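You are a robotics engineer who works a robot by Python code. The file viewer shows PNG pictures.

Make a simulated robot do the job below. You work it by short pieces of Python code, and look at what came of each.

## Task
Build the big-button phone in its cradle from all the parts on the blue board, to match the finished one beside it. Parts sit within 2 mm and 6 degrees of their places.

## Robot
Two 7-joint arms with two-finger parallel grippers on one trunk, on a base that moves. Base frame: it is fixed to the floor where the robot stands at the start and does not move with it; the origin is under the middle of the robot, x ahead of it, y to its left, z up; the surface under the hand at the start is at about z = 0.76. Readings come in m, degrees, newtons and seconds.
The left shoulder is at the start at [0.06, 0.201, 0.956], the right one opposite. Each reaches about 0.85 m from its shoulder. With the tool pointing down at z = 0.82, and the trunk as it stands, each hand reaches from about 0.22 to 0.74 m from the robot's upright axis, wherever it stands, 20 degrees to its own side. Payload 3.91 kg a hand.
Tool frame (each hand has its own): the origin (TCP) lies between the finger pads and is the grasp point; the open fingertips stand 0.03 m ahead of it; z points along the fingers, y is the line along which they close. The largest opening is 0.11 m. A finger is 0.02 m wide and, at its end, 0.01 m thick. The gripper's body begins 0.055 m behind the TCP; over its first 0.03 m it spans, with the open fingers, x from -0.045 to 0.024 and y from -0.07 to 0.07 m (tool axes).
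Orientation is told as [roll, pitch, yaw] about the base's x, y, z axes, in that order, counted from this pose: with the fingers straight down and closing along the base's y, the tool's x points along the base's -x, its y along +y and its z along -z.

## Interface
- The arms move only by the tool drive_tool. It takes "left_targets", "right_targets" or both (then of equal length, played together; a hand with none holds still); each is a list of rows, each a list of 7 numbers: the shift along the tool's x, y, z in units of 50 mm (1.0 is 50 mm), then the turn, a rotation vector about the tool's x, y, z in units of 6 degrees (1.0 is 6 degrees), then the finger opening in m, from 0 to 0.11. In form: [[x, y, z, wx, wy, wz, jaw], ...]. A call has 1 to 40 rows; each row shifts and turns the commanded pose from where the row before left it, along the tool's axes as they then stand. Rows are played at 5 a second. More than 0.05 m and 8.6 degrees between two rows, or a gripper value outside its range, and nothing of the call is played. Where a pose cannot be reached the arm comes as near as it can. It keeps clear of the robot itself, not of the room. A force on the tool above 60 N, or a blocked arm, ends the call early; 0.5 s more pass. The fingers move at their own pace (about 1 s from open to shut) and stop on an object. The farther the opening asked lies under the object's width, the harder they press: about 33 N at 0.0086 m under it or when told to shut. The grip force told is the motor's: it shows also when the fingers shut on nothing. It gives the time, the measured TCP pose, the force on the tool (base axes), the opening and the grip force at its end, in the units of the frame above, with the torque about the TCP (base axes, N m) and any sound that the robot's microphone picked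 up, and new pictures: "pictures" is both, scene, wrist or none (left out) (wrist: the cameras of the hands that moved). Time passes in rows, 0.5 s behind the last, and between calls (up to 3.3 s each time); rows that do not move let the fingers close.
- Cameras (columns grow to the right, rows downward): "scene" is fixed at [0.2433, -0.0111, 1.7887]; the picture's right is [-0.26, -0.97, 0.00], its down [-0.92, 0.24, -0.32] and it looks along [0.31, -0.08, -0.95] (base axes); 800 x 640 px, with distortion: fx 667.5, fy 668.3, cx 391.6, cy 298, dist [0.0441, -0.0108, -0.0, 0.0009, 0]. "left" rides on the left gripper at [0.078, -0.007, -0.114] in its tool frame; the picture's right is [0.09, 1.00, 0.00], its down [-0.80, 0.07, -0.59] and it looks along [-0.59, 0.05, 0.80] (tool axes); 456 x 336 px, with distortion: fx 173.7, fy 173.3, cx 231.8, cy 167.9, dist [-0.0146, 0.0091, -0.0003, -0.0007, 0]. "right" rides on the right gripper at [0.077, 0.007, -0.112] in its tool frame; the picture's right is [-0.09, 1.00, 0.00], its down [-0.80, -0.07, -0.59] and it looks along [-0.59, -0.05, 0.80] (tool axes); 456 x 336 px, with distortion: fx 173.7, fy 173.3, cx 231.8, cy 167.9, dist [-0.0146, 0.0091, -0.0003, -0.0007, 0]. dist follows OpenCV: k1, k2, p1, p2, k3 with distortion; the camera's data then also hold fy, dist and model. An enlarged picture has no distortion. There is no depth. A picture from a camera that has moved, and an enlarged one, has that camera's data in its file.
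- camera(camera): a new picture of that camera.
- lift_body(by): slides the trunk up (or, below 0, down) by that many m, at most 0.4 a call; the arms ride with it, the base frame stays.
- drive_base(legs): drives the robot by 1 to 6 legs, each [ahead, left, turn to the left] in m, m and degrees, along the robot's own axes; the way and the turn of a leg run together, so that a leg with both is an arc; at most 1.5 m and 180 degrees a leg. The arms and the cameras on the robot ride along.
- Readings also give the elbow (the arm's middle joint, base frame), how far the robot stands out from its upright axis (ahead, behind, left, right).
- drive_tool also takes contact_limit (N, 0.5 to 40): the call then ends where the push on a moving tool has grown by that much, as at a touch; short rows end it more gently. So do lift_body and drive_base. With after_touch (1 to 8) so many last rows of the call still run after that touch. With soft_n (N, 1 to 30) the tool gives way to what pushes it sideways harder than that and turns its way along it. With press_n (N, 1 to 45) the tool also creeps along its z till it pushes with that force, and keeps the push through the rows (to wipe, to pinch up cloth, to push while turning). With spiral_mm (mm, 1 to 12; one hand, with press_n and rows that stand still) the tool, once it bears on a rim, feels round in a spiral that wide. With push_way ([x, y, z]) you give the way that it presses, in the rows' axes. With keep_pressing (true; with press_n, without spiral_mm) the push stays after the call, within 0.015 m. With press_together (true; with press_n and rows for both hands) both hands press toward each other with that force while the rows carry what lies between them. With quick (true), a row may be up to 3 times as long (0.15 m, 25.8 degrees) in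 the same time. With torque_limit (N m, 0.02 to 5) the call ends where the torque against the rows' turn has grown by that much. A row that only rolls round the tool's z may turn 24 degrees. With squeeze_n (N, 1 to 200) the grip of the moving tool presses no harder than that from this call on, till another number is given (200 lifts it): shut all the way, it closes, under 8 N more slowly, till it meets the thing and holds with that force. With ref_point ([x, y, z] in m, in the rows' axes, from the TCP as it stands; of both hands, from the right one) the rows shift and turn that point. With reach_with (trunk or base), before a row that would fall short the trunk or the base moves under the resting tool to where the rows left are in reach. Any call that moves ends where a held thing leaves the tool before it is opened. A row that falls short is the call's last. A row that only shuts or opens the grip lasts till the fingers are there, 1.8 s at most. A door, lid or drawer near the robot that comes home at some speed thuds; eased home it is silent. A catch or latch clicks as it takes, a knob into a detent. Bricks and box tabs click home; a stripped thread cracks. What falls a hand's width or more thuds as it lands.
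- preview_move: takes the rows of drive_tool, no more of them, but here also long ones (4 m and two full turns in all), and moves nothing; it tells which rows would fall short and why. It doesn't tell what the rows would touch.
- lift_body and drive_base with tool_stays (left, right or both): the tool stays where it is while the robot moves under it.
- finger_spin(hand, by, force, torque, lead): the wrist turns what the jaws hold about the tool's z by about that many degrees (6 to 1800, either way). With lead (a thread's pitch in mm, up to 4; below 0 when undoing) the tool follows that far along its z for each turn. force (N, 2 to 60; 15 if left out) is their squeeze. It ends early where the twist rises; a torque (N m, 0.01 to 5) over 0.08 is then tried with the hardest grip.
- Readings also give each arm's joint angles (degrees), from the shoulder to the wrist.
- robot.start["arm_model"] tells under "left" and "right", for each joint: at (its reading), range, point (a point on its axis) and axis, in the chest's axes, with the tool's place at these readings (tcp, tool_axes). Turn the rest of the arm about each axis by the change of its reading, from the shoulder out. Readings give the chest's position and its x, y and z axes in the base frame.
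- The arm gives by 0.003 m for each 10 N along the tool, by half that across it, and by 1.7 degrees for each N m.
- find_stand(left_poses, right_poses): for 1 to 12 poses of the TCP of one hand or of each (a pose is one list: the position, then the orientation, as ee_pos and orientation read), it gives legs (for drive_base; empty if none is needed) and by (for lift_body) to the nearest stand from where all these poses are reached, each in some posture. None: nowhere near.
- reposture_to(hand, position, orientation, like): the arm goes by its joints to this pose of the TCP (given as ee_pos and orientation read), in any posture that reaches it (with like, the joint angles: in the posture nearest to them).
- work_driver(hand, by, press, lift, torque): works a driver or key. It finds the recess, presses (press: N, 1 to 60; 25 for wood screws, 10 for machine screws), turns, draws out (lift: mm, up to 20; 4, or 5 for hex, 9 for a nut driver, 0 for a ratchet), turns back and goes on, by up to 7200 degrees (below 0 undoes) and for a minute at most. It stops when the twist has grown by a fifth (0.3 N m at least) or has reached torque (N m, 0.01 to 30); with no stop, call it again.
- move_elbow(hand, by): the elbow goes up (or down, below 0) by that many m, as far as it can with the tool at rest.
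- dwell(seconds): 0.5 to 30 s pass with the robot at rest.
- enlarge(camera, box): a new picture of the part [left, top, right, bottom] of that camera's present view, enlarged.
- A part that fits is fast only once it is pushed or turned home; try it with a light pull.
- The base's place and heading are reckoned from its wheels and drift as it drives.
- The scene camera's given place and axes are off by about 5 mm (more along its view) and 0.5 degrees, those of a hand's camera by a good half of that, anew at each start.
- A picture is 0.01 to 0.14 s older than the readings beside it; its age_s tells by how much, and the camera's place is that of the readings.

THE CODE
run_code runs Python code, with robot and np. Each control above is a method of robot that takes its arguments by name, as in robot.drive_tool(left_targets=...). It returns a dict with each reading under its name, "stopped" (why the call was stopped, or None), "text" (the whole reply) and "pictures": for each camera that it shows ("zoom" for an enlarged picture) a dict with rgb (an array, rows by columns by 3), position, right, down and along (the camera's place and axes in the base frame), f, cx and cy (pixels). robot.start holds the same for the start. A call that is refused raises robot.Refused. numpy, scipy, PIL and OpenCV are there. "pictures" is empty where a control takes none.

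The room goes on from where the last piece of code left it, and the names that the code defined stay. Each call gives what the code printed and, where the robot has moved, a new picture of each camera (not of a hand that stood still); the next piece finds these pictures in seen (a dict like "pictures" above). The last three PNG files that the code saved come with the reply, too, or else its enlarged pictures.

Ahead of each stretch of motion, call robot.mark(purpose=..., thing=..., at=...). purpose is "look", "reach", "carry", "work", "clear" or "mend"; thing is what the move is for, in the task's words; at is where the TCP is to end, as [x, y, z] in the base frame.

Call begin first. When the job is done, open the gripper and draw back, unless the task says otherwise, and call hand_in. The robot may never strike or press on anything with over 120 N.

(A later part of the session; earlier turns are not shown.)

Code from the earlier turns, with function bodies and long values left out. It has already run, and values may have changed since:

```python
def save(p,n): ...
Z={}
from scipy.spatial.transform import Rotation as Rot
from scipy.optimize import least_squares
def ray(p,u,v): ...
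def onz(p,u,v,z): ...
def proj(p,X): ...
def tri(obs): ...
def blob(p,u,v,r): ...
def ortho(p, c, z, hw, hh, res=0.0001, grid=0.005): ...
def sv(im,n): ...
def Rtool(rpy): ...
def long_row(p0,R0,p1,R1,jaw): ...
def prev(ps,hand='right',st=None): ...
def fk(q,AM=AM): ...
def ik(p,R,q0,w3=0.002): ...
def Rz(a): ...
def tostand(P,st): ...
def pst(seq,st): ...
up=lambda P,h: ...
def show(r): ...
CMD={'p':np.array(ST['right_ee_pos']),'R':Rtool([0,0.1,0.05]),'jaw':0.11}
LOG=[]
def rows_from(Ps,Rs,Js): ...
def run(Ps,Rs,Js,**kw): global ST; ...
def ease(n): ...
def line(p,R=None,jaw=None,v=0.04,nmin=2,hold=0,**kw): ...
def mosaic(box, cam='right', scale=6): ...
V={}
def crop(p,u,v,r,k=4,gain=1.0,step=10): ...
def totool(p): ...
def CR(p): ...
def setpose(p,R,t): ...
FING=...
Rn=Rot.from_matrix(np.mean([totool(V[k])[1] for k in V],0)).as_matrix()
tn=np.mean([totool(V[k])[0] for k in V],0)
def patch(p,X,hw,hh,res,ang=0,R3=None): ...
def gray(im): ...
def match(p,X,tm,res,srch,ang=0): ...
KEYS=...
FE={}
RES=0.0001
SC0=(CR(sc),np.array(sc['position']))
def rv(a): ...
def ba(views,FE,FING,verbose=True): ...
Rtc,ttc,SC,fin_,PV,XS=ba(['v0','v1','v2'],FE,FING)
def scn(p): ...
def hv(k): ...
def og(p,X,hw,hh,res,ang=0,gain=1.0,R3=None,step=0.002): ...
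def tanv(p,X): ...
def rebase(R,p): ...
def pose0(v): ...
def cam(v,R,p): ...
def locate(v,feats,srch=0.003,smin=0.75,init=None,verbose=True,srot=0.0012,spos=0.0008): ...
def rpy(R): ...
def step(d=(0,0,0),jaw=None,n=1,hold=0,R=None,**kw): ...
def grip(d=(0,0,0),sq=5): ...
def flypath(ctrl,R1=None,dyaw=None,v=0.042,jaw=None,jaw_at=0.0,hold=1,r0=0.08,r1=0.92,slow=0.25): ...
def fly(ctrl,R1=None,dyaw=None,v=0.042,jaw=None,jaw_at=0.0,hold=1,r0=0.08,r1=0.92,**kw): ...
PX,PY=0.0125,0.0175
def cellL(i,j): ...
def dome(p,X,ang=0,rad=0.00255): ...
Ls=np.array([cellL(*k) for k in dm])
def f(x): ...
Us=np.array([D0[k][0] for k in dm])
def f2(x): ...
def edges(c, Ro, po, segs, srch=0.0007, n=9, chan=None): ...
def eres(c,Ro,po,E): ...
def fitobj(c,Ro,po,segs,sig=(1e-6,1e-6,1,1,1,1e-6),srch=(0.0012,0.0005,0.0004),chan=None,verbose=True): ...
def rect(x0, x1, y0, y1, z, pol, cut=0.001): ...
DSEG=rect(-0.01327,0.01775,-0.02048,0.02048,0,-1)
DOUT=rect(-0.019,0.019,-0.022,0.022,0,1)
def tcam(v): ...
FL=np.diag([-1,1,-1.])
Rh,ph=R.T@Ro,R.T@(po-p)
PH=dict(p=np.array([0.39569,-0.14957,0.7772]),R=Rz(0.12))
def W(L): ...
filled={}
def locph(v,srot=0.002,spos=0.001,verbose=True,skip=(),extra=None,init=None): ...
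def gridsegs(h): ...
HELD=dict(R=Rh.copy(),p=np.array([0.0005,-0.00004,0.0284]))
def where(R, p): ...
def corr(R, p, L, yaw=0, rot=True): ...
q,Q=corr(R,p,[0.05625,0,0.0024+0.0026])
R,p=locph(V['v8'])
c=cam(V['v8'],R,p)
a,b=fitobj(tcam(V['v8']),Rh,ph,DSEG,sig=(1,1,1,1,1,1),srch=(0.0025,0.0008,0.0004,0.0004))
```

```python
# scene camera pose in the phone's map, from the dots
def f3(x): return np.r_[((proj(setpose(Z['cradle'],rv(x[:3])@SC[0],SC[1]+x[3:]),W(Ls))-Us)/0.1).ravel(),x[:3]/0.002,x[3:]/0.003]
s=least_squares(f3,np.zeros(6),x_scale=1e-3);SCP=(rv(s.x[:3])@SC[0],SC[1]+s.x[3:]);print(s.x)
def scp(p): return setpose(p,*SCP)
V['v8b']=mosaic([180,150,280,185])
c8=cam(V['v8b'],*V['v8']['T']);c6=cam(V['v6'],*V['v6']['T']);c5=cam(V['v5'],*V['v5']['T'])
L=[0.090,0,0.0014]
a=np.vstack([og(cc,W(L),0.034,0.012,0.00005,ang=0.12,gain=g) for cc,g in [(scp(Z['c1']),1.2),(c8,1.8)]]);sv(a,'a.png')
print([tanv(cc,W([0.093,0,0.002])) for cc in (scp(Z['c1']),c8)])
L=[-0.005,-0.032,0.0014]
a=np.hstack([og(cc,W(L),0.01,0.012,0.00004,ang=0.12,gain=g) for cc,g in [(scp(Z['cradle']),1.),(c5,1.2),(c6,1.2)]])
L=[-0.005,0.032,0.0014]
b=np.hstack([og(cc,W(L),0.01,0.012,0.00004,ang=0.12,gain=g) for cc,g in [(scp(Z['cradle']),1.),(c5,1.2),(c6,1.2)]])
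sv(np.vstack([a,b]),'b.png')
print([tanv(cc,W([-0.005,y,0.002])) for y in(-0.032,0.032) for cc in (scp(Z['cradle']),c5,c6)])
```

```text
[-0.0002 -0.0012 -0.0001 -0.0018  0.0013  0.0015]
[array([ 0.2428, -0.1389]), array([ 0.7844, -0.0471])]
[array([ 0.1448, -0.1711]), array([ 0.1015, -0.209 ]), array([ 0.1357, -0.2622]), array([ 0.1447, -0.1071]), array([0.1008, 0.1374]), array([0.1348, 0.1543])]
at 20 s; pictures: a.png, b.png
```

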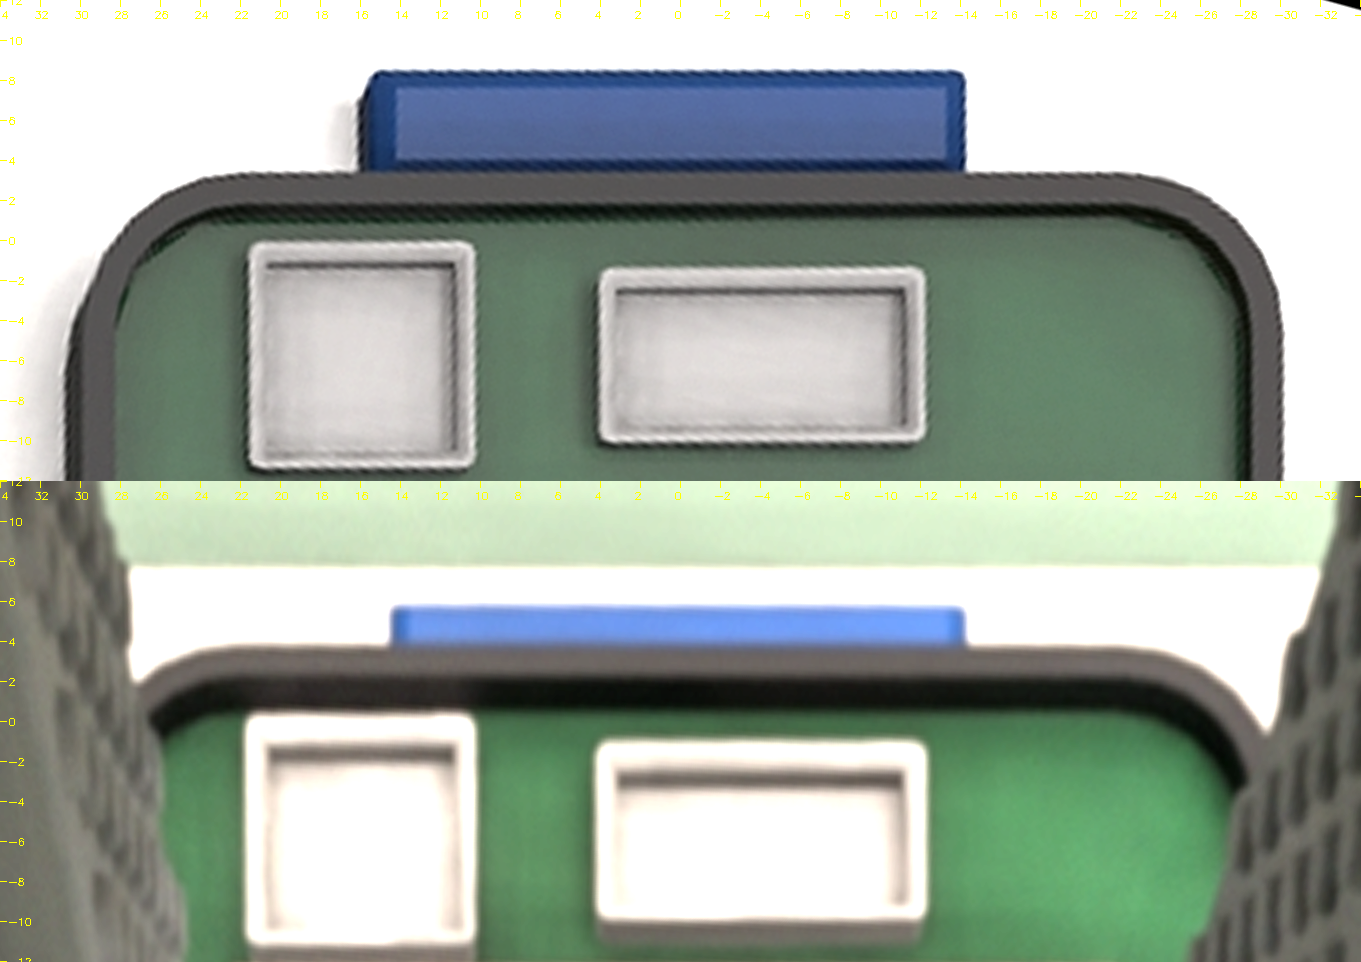

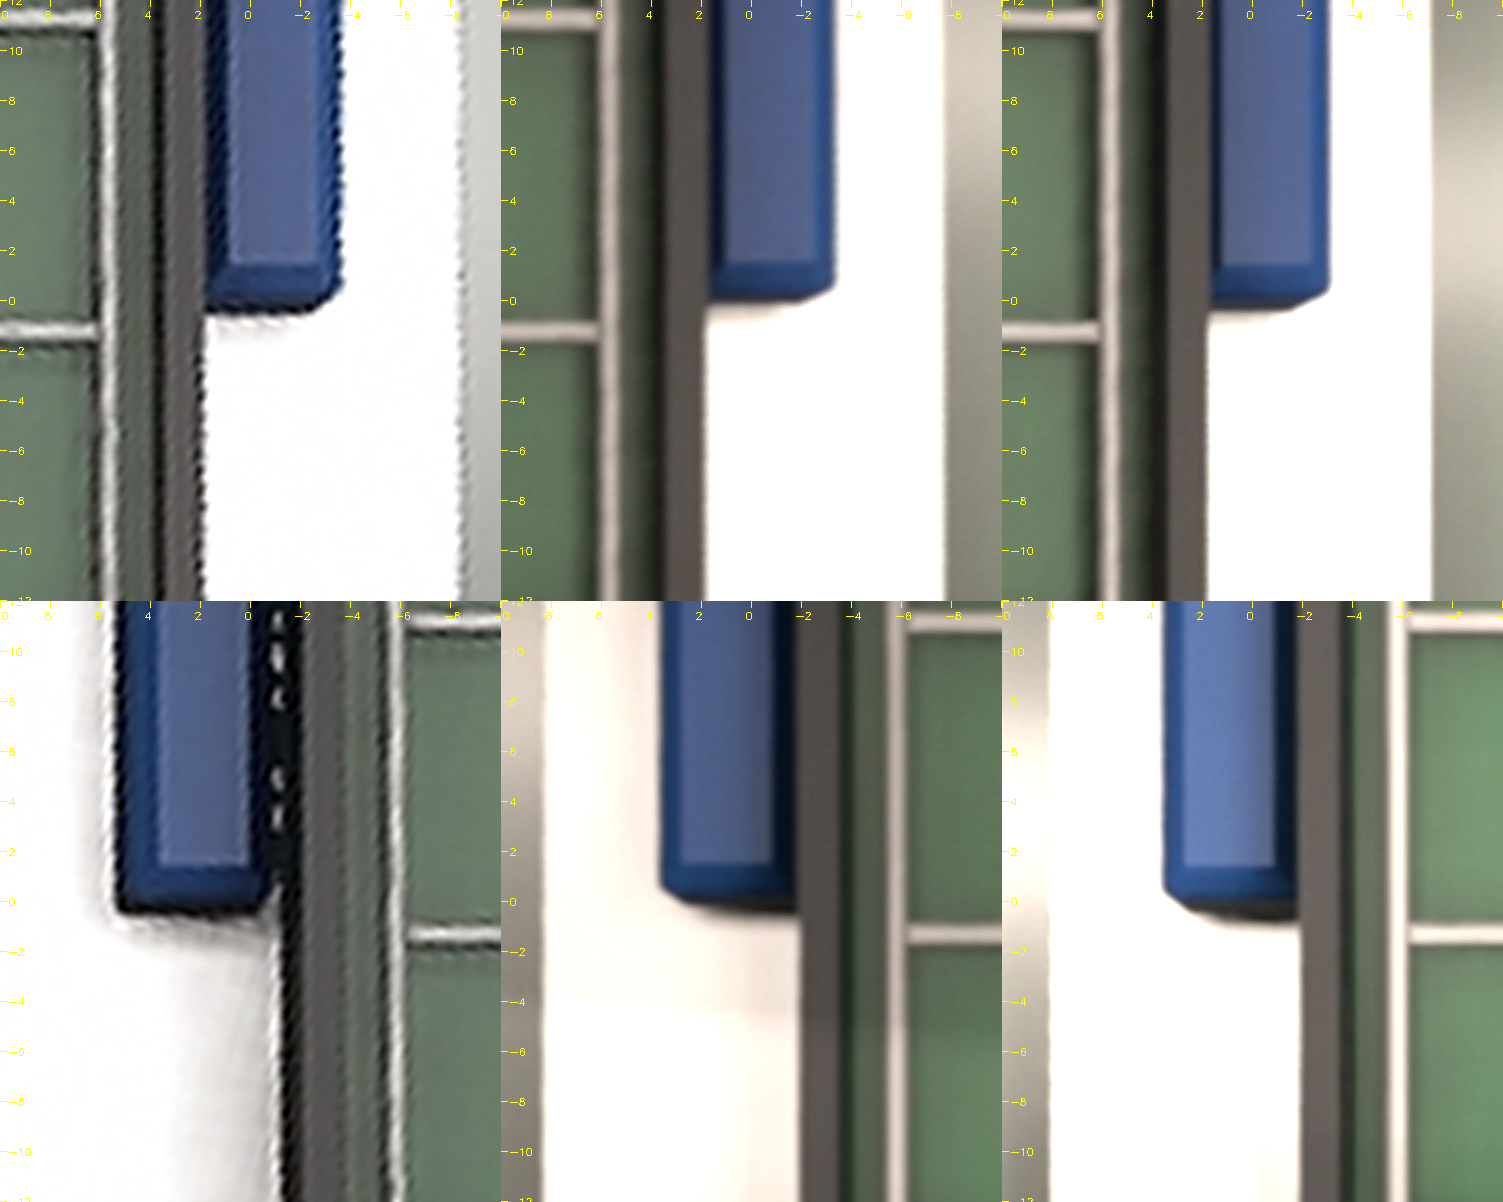

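```python
CMD['p']=np.array([0.4513,-0.1500,0.8103]);CMD['R']=Rz(-0.08)@LOG[-2][1]
step([-0.00035,-0.00025,-0.0003],n=1,hold=1)
V['v9']=mosaic([160,20,300,175])
R,p=locph(V['v9']);print(where(R,p),'tips over board mm',(p[2]-0.03-PH['p'][2])*1000)
c=cam(V['v9'],R,p)
sv(og(c,W([0.058,0,0.0017]),0.04,0.036,0.00007,ang=0.12,gain=1.4),'a.png')
```

```text
t 20.6 stop None cmd [ 0.4509 -0.1502  0.81  ] meas-cmd mm [2.3 1.1 0.6] ori [0.0, -0.1, 0.6] F [-0.1, 1.2, 2.0] w 0.044 4.1 q [57.8, 30.6, -14.5, 132.2, -22.2, -1.1, -47.3] trunk 1.1033
["right joints allow a turn about the tool's z of: [330.0, -190.0]"]
locph n 15 rms 0.11 p [ 452.89 -149.12  810.  ] rpy [ 0.05 -0.11  0.53] vs readings [-0.14 -0.16 -0.12] [ 0.05 -0.03 -0.04] vs cmd [1.94 1.13 0.  ] [ 0.09 -0.06  0.12] bad []
(array([56.7526,  0.3147,  4.4019]), array([0.1861, 0.0986, 0.2435])) tips over board mm 2.802824027804629
at 21 s; pictures: scene, a.png
```

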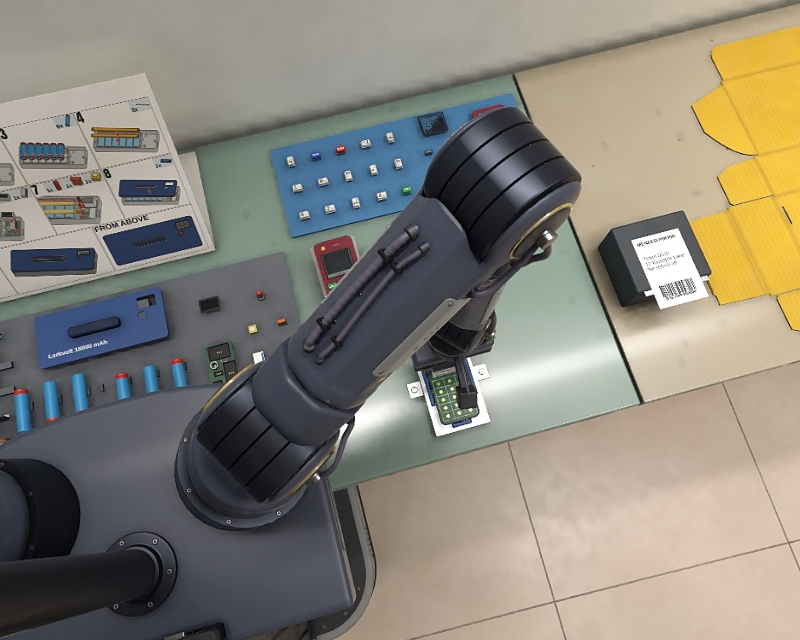

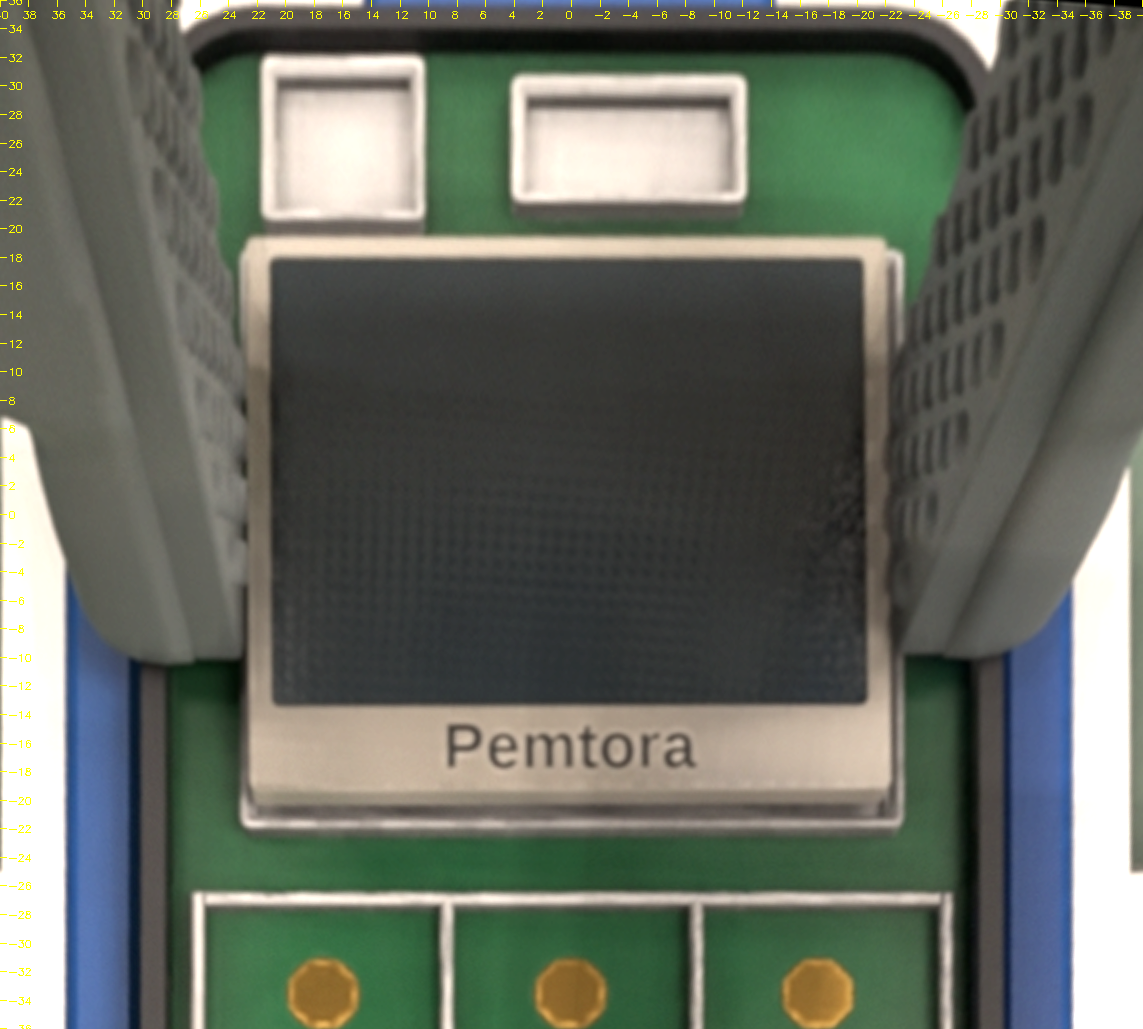

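```python
for l in LOG[-6:]: print(l[2]['right_contact_force'],l[2]['right_torque'])
r=robot.dwell(seconds=1.0);print([l for l in r['text'].split('\n') if l.startswith('right') or 'mean' in l])
a,b=fitobj(tcam(V['v9']),Rh,ph,DSEG,sig=(1,1,1,1,1,1),srch=(0.0025,0.0008,0.0004,0.0004));print(b*1000,Rot.from_matrix(FL@a).as_euler('xyz',degrees=True))
Z['s9']=robot.enlarge(camera='scene',box=[415,345,475,393])['pictures']['zoom'];save(Z['s9'],'a.png')
```

```text
[-0.1, -0.4, 0.5] [0.0, 0.02, 0.02]
[-0.2, 0.0, 0.4] [-0.02, 0.01, 0.0]
[0.3, -0.6, 0.1] [0.01, 0.0, 0.04]
[-0.1, 0.6, 0.3] [0.01, 0.03, 0.01]
[-0.9, 0.4, 0.0] [-0.02, -0.01, 0.01]
[-0.1, 1.2, 2.0] [0.02, 0.01, -0.02]
['left_mean force: [0.17, -0.12, 0.25]', 'right_ee_pos: [0.4531, -0.1492, 0.8106]', 'right_orientation: [0.0, -0.1, 0.6]', 'right_contact_force: [0.9, 0.6, 0.9]', 'right_mean force: [0.55, 0.83, 2.08]', 'right_torque: [0.08, -0.01, 0.0]', 'right_width: 0.044', 'right_grip_force: 3.2', 'right_joint angles: [57.9, 30.6, -14.4, 132.2, -22.3, -1.1, -47.3]', 'right_elbow: [0.4568, -0.1522, 1.3251]']
fit n 36 med px 0.04 drot [-0.43  0.58 -0.15] dp [ 0.14 -0.02 -0.09] seg mm [-0.0, -0.0, -0.0, 0.0]
[ 0.6313 -0.0499 28.4833] [ 0.5654  0.7942 -0.014 ]
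at 22 s; pictures: scene, a.png
```

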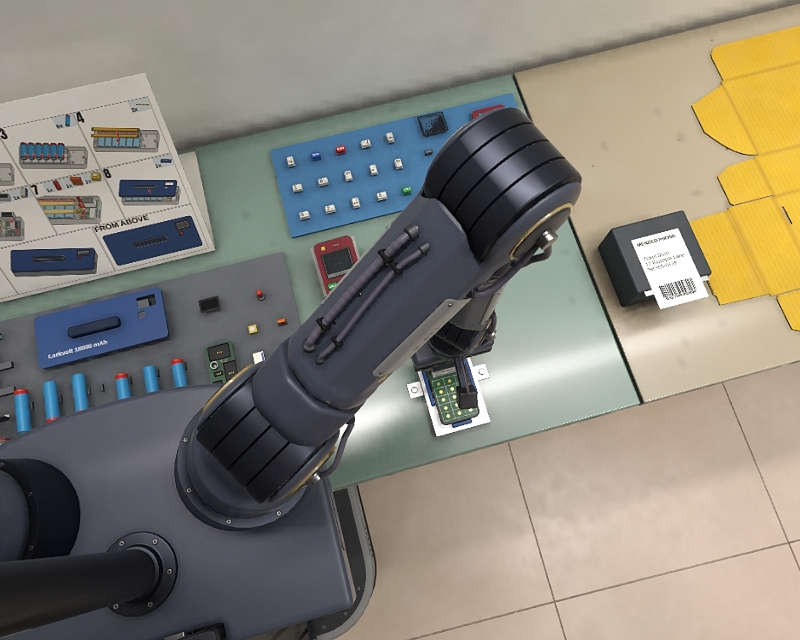

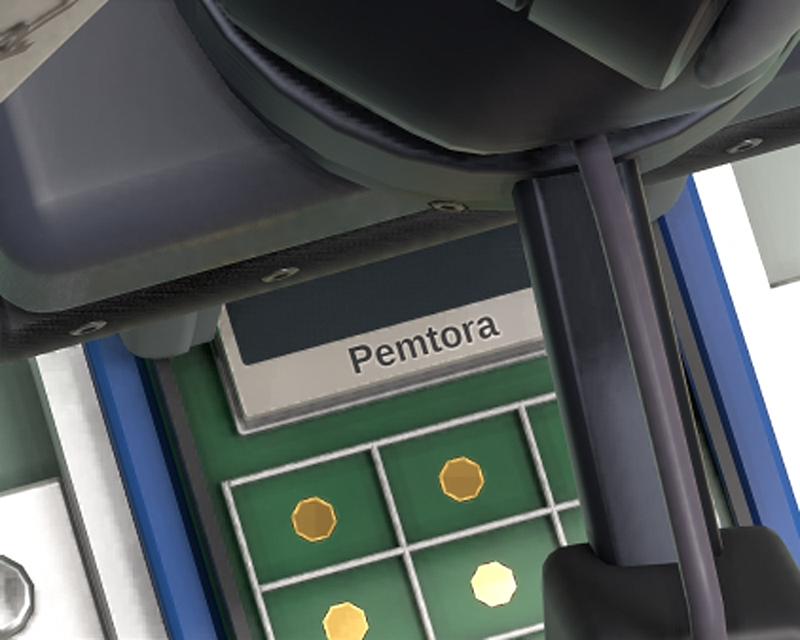

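```python
c=cam(V['v9'],*V['v9']['T']);cs=scp(Z['s9'])
for ij in [(0,0),(0,1),(1,1)]:
    d=dome(cs,W(cellL(*ij)));print(ij,(onz(cs,*d[0],PH['p'][2])-W(cellL(*ij)))*1000)
X=W([0.05675-0.016,0.0003,0.0044])
tm=patch(c,X,0.010,0.0022,RES)[0]
uv,s_,Y=match(cs,X,tm,RES,0.0015);print(s_,(Y-X)*1000)
P,e=tri([(c,*proj(c,X)[0]),(cs,*uv)]);print((P-X)*1000,e)
L=[0.043,0.023,0.003]
sv(np.hstack([og(cc,W(L),0.014,0.012,0.00004,ang=0.12,gain=g) for cc,g in [(cs,1.5),(c,1.5)]]),'a.png')
print([tanv(cc,W([0.046,0.023,0.003])) for cc in (cs,c)])
```

```text
(0, 0) [-0.2392 -0.0884  0.    ]
(0, 1) [-0.2412 -0.1105  0.    ]
(1, 1) [-0.2397 -0.1112  0.    ]
0.8900167346000671 [-0.2987 -0.0911  0.    ]
[-0.5139  0.0602  1.1455] [np.float64(8.497672365529418e-06), np.float64(8.497672365506567e-06)]
[array([ 0.1959, -0.1161]), array([0.4761, 0.1065])]
at 22 s; pictures: a.png
```

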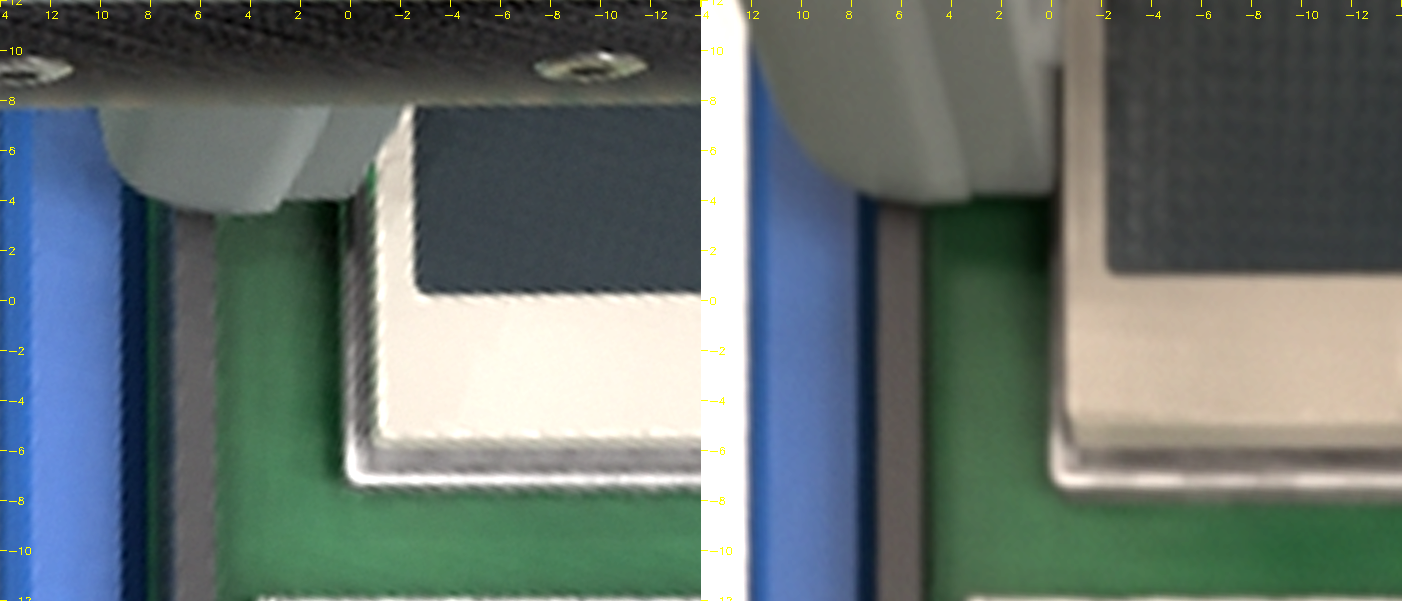

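```python
step([0,0,0.0007],n=1,hold=1)
V['v10']=mosaic([170,40,290,165])
R,p=locph(V['v10']);print(where(R,p),'tips over board mm',(p[2]-0.03-PH['p'][2])*1000)
```

```text
t 23.2 stop None cmd [ 0.4509 -0.1502  0.8107] meas-cmd mm [1.7 0.5 0.1] ori [-0.1, -0.1, 0.6] F [0.6, -0.7, 1.3] w 0.044 3.7 q [57.9, 30.6, -14.4, 132.2, -22.3, -1.1, -47.3] trunk 1.1032
["right joints allow a turn about the tool's z of: [330.0, -190.0]"]
locph n 12 rms 0.06 p [ 452.39 -149.41  810.01] rpy [-0.05 -0.12  0.55] vs readings [-0.35  0.46 -0.61] [ 0.    0.03 -0.07] vs cmd [ 1.44  0.84 -0.69] [-0.01 -0.07  0.14] bad []
(array([56.2556, -0.0291,  4.4076]), array([0.0834, 0.0936, 0.2639])) tips over board mm 2.808487368527679
at 23 s; pictures: scene, 212_zoom.png, 213_zoom.png, 214_zoom.png
```

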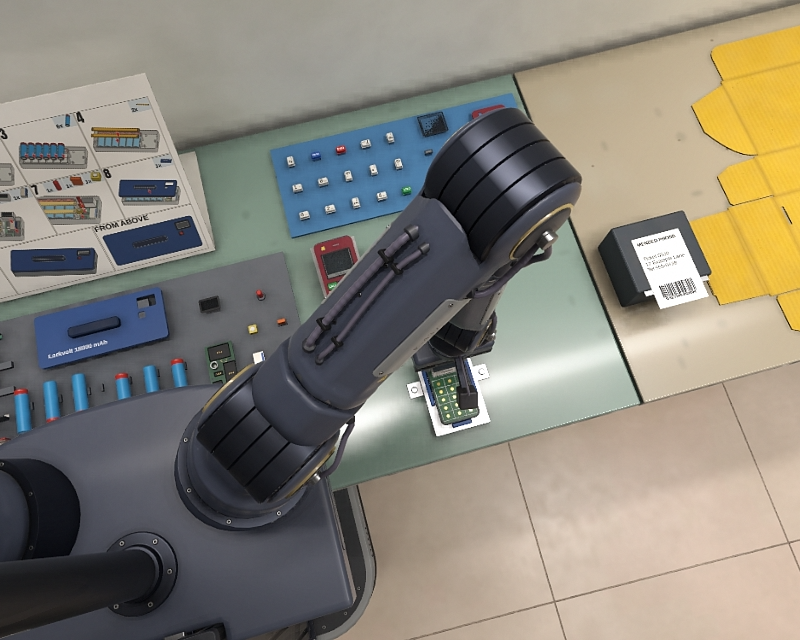

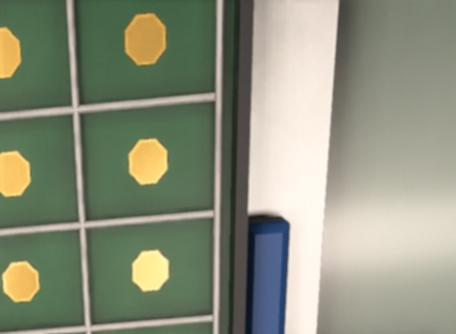

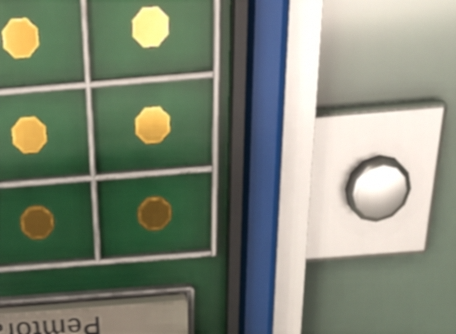

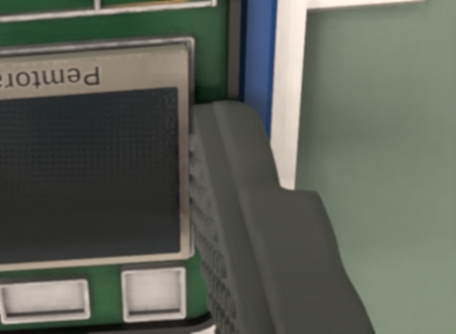

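```python
robot.mark(purpose='clear',thing='the display',at=[0.452,-0.149,0.81])
step(jaw=0.049,n=1)
V['v11']=mosaic([170,40,290,175])
R,p=locph(V['v11']);print(where(R,p),'tips over board mm',(p[2]-0.03-PH['p'][2])*1000)
c=cam(V['v11'],R,p)
a,b=fitobj(c,PH['R'],W([0.05625,0,0.0024]),DSEG,sig=(1,1,1,1,1,1),srch=(0.0015,0.0008,0.0004,0.0004))
sv(og(c,W([0.058,0,0.0017]),0.04,0.036,0.00007,ang=0.12,gain=1.4),'a.png')
```

```text
t 23.9 stop None cmd [ 0.4509 -0.1502  0.8107] meas-cmd mm [ 1.3 -1.  -0.4] ori [0.0, 0.0, 0.6] F [0.1, 0.7, -0.1] w 0.0486 0.0 q [58.1, 30.5, -14.3, 132.1, -22.4, -0.8, -47.3] trunk 1.1032
["right joints allow a turn about the tool's z of: [330.0, -190.0]"]
locph n 12 rms 0.07 p [ 452.32 -149.82  810.31] rpy [-0.03 -0.01  0.61] vs readings [-0.08  1.14  0.04] [-0.02 -0.01  0.03] vs cmd [ 1.37  0.43 -0.39] [0.01 0.03 0.19] bad []
(array([56.1336, -0.4241,  4.7069]), array([0.1084, 0.1954, 0.3152])) tips over board mm 3.106970233927586
fit n 36 med px 0.03 drot [ 0.04  0.59 -0.33] dp [0.08 0.14 0.24] seg mm [-0.0, -0.01, 0.0, 0.0]
at 24 s; pictures: scene, right, a.png
```

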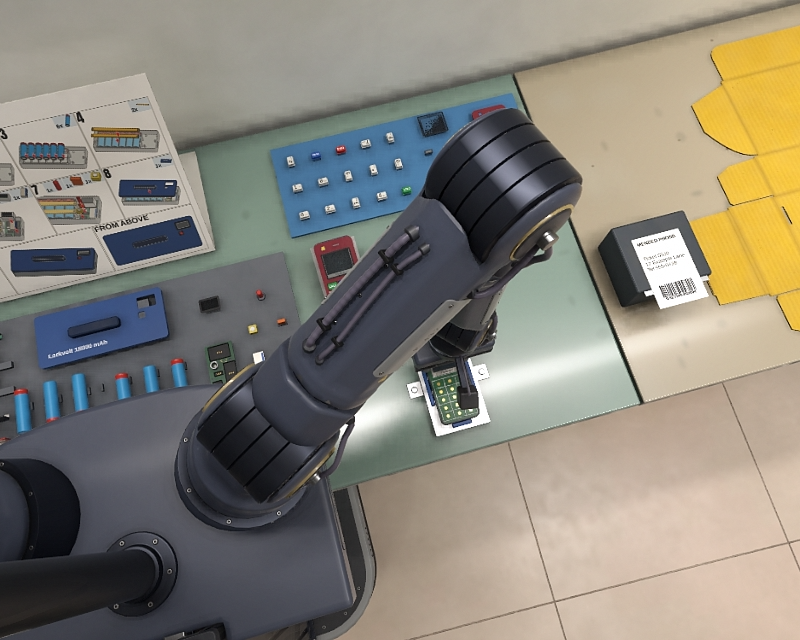

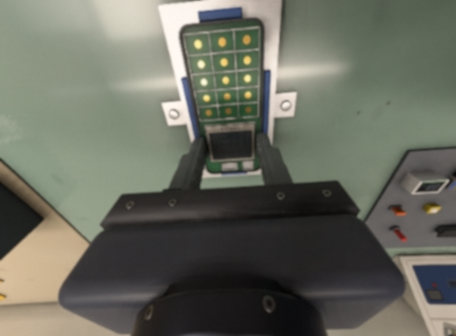

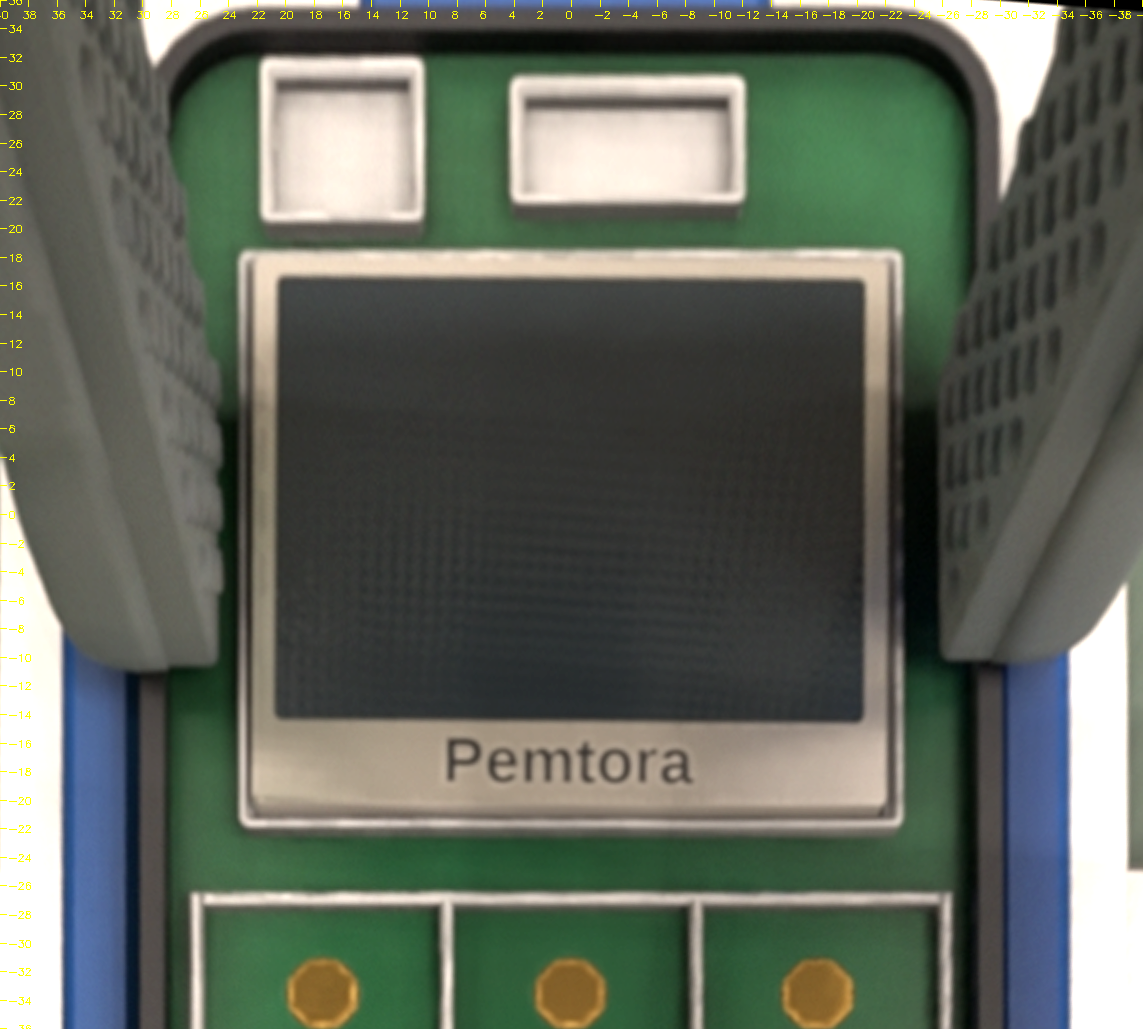

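```python
cs=scn(Z['cover'])
Xc=onz(cs,372,320,0.7755);print(Xc)
c2=cam(V['v2'],*V['v2']['T']);c3=cam(V['v3'],*V['v3']['T'])
sv(np.hstack([og(cc,[0.776,-0.3525,0.775],0.034,0.045,0.0001,step=0.005,gain=1.3) for cc in (cs,c2)]),'a.png')
print(tanv(cs,[0.776,-0.3525,0.775]),tanv(c2,[0.776,-0.3525,0.775]))
sv(np.hstack([og(cc,[0.86,-0.252,0.775],0.03,0.027,0.00008,step=0.005,gain=1.5) for cc in (scn(Z['lens']),cam(V['v0'],*PV['v0']))]),'b.png')
```

```text
[ 0.7987 -0.3525  0.7755]
[ 0.5271 -0.34  ] [ 0.5744 -0.5818]
at 24 s; pictures: a.png, b.png
```

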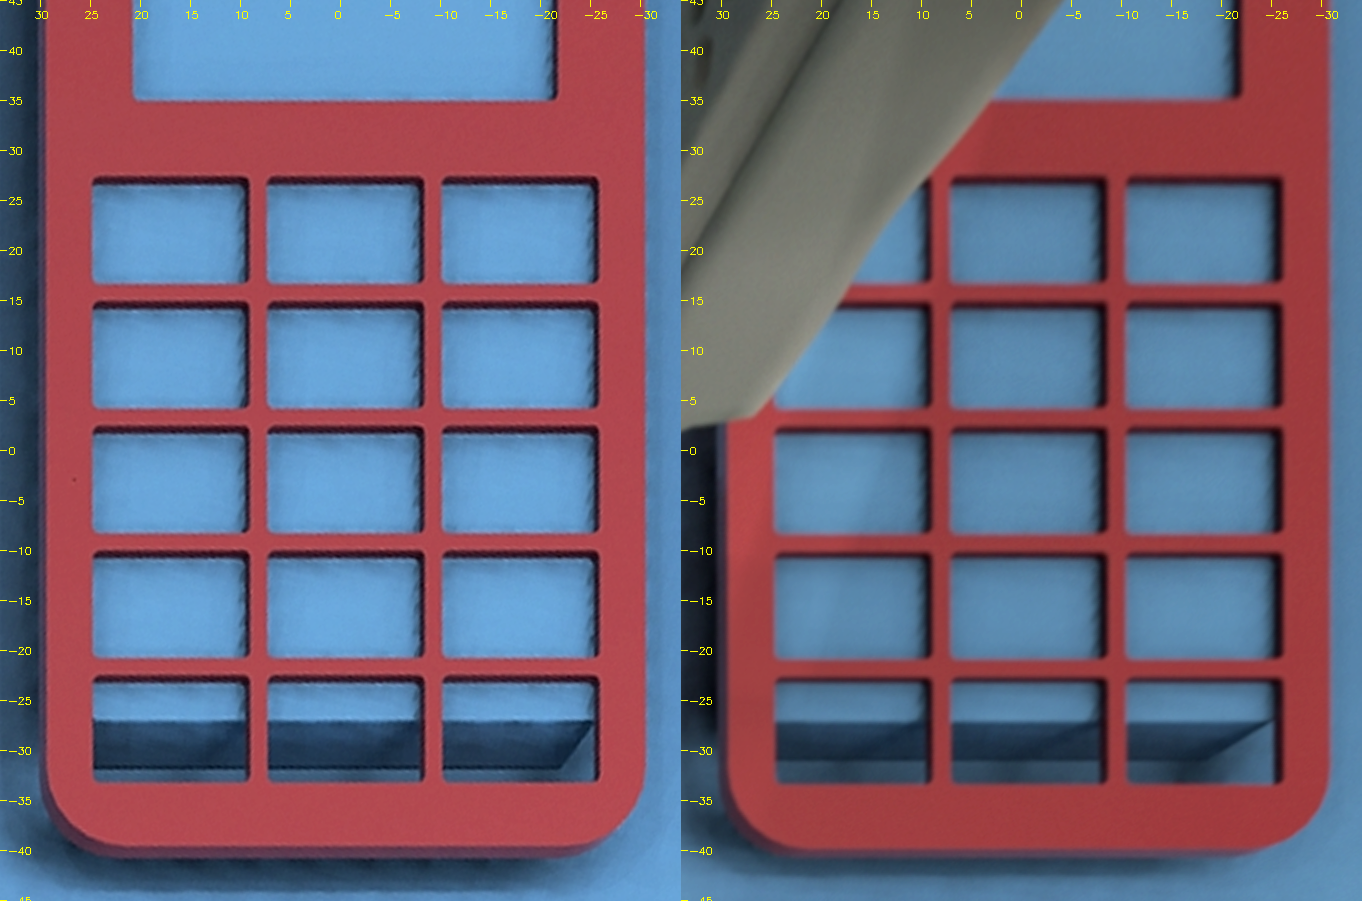

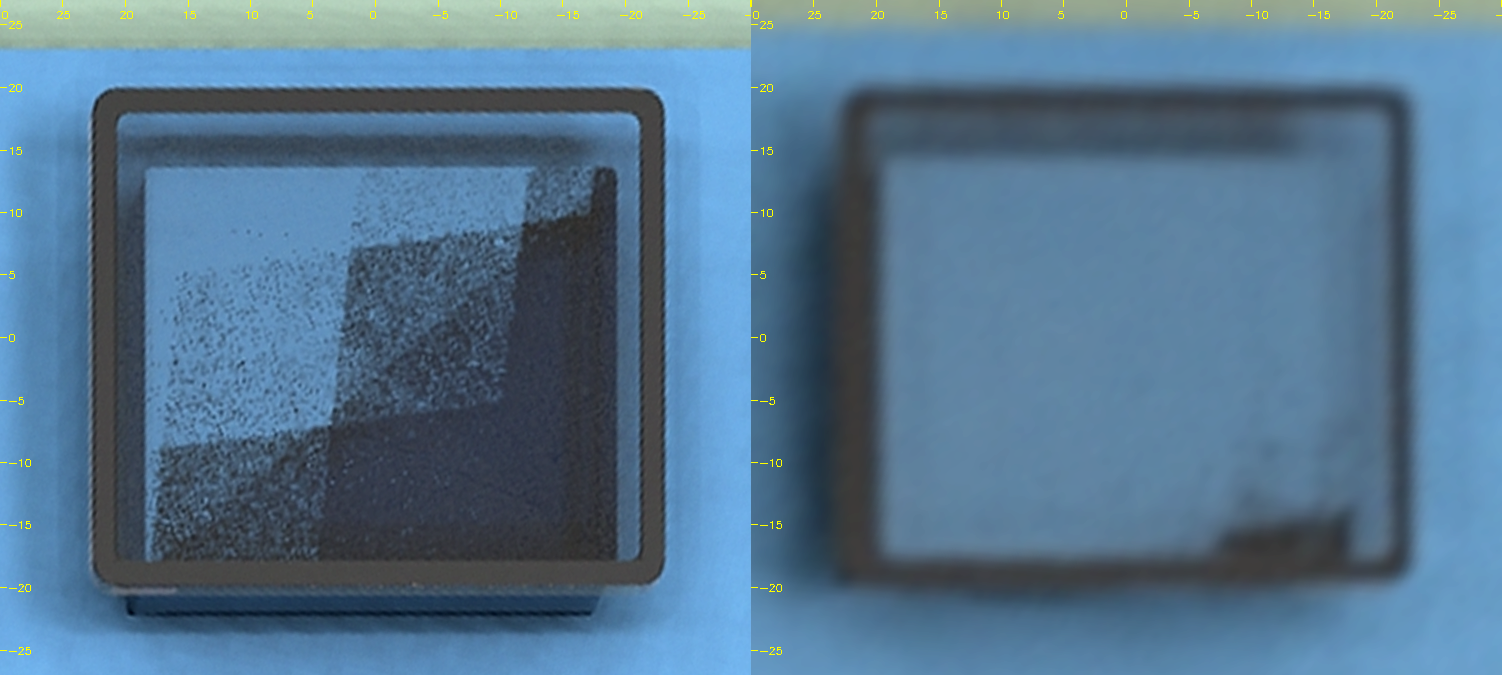

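```python
# cover frame: top face, origin at the centre key hole (same origin as the phone's frame)
HX,HY=0.00535,0.00785
CSEG=[]
for i in range(5):
    for j in range(3):
        x,y,_=cellL(i,j);r_=rect(x-HX,x+HX,y-HY,y+HY,0,-1,0.0012)
        if i<4: CSEG+=[r_[2],r_[3]]
RG=(1,-1,0)
views=['v0','v1','v2','v3']
for k in ['v0','v1']: V[k]['T']=PV[k]
for n in FE:
    if n in V['v3']['obs'] and not n.startswith('d'): FE[n]['obs']['v3']=V['v3']['obs'][n]
FE2={n:f for n,f in FE.items() if not n.startswith('d')}
EO=[]
for k in ['v1','v2','v3','cover','disp']:
    c=cam(V[k],*V[k]['T']) if k in V else scn(Z[k])
    if k!='disp':
        segs=CSEG if k in('v1','cover') else [s_ for s_ in CSEG if s_[0][0]<0.005]
        a,b=fitobj(c,np.eye(3),np.array([0.7730,-0.3530,0.775]),segs,sig=(1e-5,1e-5,1,1,1,1),chan=RG);print(k,b)
        EO.append((k,1,edges(c,a,b,segs,0.0003,n=3,chan=RG)))
    if k!='cover':
        a,b=fitobj(c,np.eye(3),np.array([0.7553,-0.2533,0.7745]),DSEG+DOUT[1:2],sig=(1e-5,1e-5,1,1,1,1))
        EO.append((k,0,edges(c,a,b,DSEG+[DOUT[1]],0.0003,n=4)))
names=list(FE2);nv=len(views);zs=['k1','k2','lens','disp','cover']
def unp(x):
    o=15
    P={k:(rv(x[o+6*i:o+3+6*i])@pose0(V[k])[0],pose0(V[k])[1]+x[o+3+6*i:o+6+6*i]) for i,k in enumerate(views)};o+=6*nv
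    off={k:x[o+2*i:o+2*i+2] for i,k in enumerate(zs)};o+=10
    ob=[(Rz(np.degrees(x[o+4*i+3])),x[o+4*i:o+4*i+3]) for i in range(2)];o+=8
    return rv(x[0:3])@Rn,tn+x[3:6],(rv(x[6:9])@SC0[0],SC0[1]+x[9:12]),x[12:15],P,off,ob,x[o:].reshape(-1,3)
P0={k:pose0(V[k]) for k in views}
def res(x):
    Rt,tt,S,fin,P,off,ob,Xs=unp(x);r=[]
    C={k:setpose(V[k],P[k][0]@Rt,P[k][1]+P[k][0]@tt) for k in views}
    for k in zs:
        c=setpose(Z[k],*S);c['cx']+=off[k][0]*c['f'];c['cy']+=off[k][1]*c['f'];C[k]=c
    sg=lambda k:0.3 if k in views else 0.3*Z[k]['f']/4000
    for n,X in zip(names,Xs):
        for k,uv in FE2[n]['obs'].items(): r+=list((proj(C[k],X)[0]-uv)/sg(k))
    for k,o,E in EO: r+=list(eres(C[k],*ob[o],E)/sg(k)/2)
    for k,uv,(sx,sy) in FING: r+=list((proj(setpose(V[k],Rt,tt),[sx*fin[0],sy*(V[k]['width']/2+fin[1]),0.03])[0]-uv)/np.array([0.6,0.6 if sx>0 else 1.5]))
    r+=list((x[0:3]-xm[:3])/1e-6)+list((x[3:6]-xm[3:])/1e-6)+list(x[6:9]/0.02)+list(x[9:12]/0.02)
    for i in range(nv): r+=list(x[15+6*i:18+6*i]/0.001)+list(x[18+6*i:21+6*i]/0.0006)
    for k in zs: r+=list(off[k]/0.00015)
    r+=[(X[2]-fin[2])/0.00005 for n,X in zip(names,Xs) if n in KEYS]
    return np.array(r)
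xm=np.r_[Rot.from_matrix(Rtc@Rn.T).as_rotvec(),ttc-tn]
x0=np.r_[xm,Rot.from_matrix(SC[0]@SC0[0].T).as_rotvec(),SC[1]-SC0[1],fin_,np.zeros(6*nv+10),0.7553,-0.2533,0.7745,0,0.773,-0.353,0.775,0,np.concatenate([XS[n] for n in names])]
s=least_squares(res,x0,x_scale=1e-3,loss='soft_l1',max_nfev=25)
_,_,SC,fin2,PV2,OFF,OB,Xs=unp(s.x)
print(s.cost,len(s.fun),fin2,OFF,OB)
for i,k in enumerate(views): print(k,np.degrees(s.x[15+6*i:18+6*i]).round(2),(s.x[18+6*i:21+6*i]*1000).round(2));V[k]['T']=PV2[k]
XS.update(zip(names,Xs))
for n in names: print(n,XS[n]*1000)
def scn(p):
    c=setpose(p,*SC)
    for k in zs:
        if Z[k] is p: c['cx']+=OFF[k][0]*c['f'];c['cy']+=OFF[k][1]*c['f']
    return c
BF={}
for n,f in FE2.items():
    src=scn(Z[[k for k in f['obs'] if k in Z][0]]);H,W_=f['tm'].shape[:2]
    BF[n]=dict(X=XS[n],ang=f['ang'],tm=patch(src,XS[n],(W_//2)*RES,(H//2)*RES,RES,f['ang'])[0])
```

```text
fit n 156 med px 0.14 drot [-0.   -0.   -0.02] dp [-0.2  -0.13  0.51] seg mm [0.02, -0.06, -0.03, -0.01, -0.03, -0.03, -0.0, -0.01]
v1 [ 0.7728 -0.3531  0.7755]
fit n 45 med px 0.08 drot [-0.   -0.    0.04] dp [ 0.8  -1.33 -2.72] seg mm [-0.01, 0.06, 0.0, 0.0, -0.18]
fit n 78 med px 0.06 drot [-0.    0.    0.02] dp [-0.34  0.12  0.65] seg mm [-0.05, -0.01, 0.01, -0.01, 0.0, -0.02, 0.0, 0.01]
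v2 [ 0.7727 -0.3529  0.7757]
fit n 45 med px 0.05 drot [-0.   -0.    0.06] dp [ 0.29 -0.08 -0.77] seg mm [-0.0, 0.12, 0.0, -0.0, -0.06]
fit n 75 med px 0.05 drot [-0.   -0.    0.01] dp [0.04 0.05 0.25] seg mm [0.0, 0.0, 0.01, -0.0, -0.01, 0.0, -0.01, 0.0]
v3 [ 0.773  -0.353   0.7753]
fit n 45 med px 0.07 drot [ 0.   -0.    0.06] dp [ 0.38 -0.04 -0.65] seg mm [0.0, 0.1, 0.01, -0.0, -0.06]
fit n 156 med px 0.03 drot [0.   0.   0.03] dp [ 1.1  -0.67 -1.99] seg mm [-0.02, 0.0, -0.02, -0.01, -0.0, -0.02, -0.01, 0.01]
cover [ 0.7741 -0.3537  0.773 ]
fit n 45 med px 0.04 drot [ 0.   -0.    0.04] dp [ 1.26 -0.74 -2.7 ] seg mm [0.0, 0.01, 0.0, -0.0, -0.02]
21.210520883125326 488 [0.0096 0.0007 0.7776] {'k1': array([ 0., -0.]), 'k2': array([ 0.    , -0.0001]), 'lens': array([-0.,  0.]), 'disp': array([0.    , 0.0001]), 'cover': array([-0.,  0.])} [(array([[ 1.    , -0.0007,  0.    ],
       [ 0.0007,  1.    ,  0.    ],
       [ 0.    ,  0.    ,  1.    ]]), array([ 0.7558, -0.2538,  0.7734])), (array([[ 1.    , -0.0003,  0.    ],
       [ 0.0003,  1.    ,  0.    ],
       [ 0.    ,  0.    ,  1.    ]]), array([ 0.7731, -0.3533,  0.775 ]))]
v0 [ 0.03 -0.01 -0.03] [0.1  0.51 0.27]
v1 [-0.03  0.01 -0.03] [-0.03 -0.75  0.07]
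v2 [ 0.01 -0.01  0.06] [ 0.37  0.22 -0.48]
v3 [-0.04 -0.01  0.02] [-0.5  -0.13  0.06]
6 [748.7154   1.3248 777.6221]
2 [748.8068 -42.5947 777.6198]
3 [748.4257 -86.3919 777.623 ]
1 [800.3882   1.2309 777.6196]
8 [801.2407 -43.2183 777.6201]
5 [800.2321 -86.2397 777.6211]
* [ 800.3545 -130.0112  777.6257]
# [852.1606   1.5164 777.6282]
MENU [853.4832 -42.6288 777.6215]
END [853.4701 -86.4559 777.6219]
7 [ 853.7889 -130.651   777.6223]
4 [ 749.2877 -131.1323  777.6249]
CALL [ 749.6579 -174.643   777.6235]
0 [ 800.7206 -174.1951  777.6067]
9 [ 853.057  -173.4757  777.6217]
spk [ 810.4714 -230.7131  773.7468]
led [ 810.6941 -276.8007  773.1844]
at 24 s; pictures: none, as the robot has not moved
```

```python
BIAS={'board':np.array([0.0011,0.0002,0.0]),'phone':np.array([0.0013,0.0005,-0.0005])}
RB=rv(np.radians([-0.02,-0.10,0.08]))   # true = RB @ commanded
def cmdfor(site,p,R): return np.array(p)-BIAS[site],RB.T@R
ERR=[]
def learn(site,v,g=0.6):
    R,p=v['T'];e=p-v['cmdp'];ERR.append((site,e*1000,np.degrees(Rot.from_matrix(R@v['cmdR'].T).as_rotvec())))
    BIAS[site]=BIAS[site]+g*(e-BIAS[site])
for k in ['v0','v1']: V[k].pop('rgb_',None)
G=np.array([XS['led'][0]+0.002,XS['led'][1],0.7730-0.0012+0.03])
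robot.mark(purpose='reach',thing='the LED',at=G.tolist())
q,Q=cmdfor('board',G+[0,0,0.008],Rtool([0,0,0]));p=CMD['p']
fly([p+[0,0,0.025],p+[0.03,-0.01,0.06],q+[-0.04,0.015,0.05],q+[0,0,0.02],q],Q,jaw=0.018,jaw_at=0.1)
V['l1']=mosaic([170,85,400,185])
del BF['led'];BF_led=None
R,p=locate(V['l1'],BF);learn('board',V['l1'])
sv(V['l1']['rgb'],'a.png')
Z['s']=robot.enlarge(camera='scene',box=[412,328,478,385])['pictures']['zoom'];save(Z['s'],'b.png')
```

```text
t 27.9 stop None cmd [ 0.8116 -0.277   0.8098] meas-cmd mm [-0.7 -1.   2.1] ori [0.2, -0.2, 0.0] F [-0.9, 1.2, 0.4] w 0.0194 0.1 q [37.0, 60.4, -5.8, 53.3, -12.5, 54.0, -33.1] trunk 1.1035
["right joints allow a turn about the tool's z of: [230.0, -150.0]"]
locate n 5 rms px 0.14 p [ 812.29 -277.    810.82] rpy [ 0.17 -0.27  0.07] vs readings [ 0.3   0.47 -0.64] [-0.   -0.04 -0.01] vs cmd [0.7  0.   1.02] bad []
at 28 s; pictures: scene, right, a.png, b.png
```

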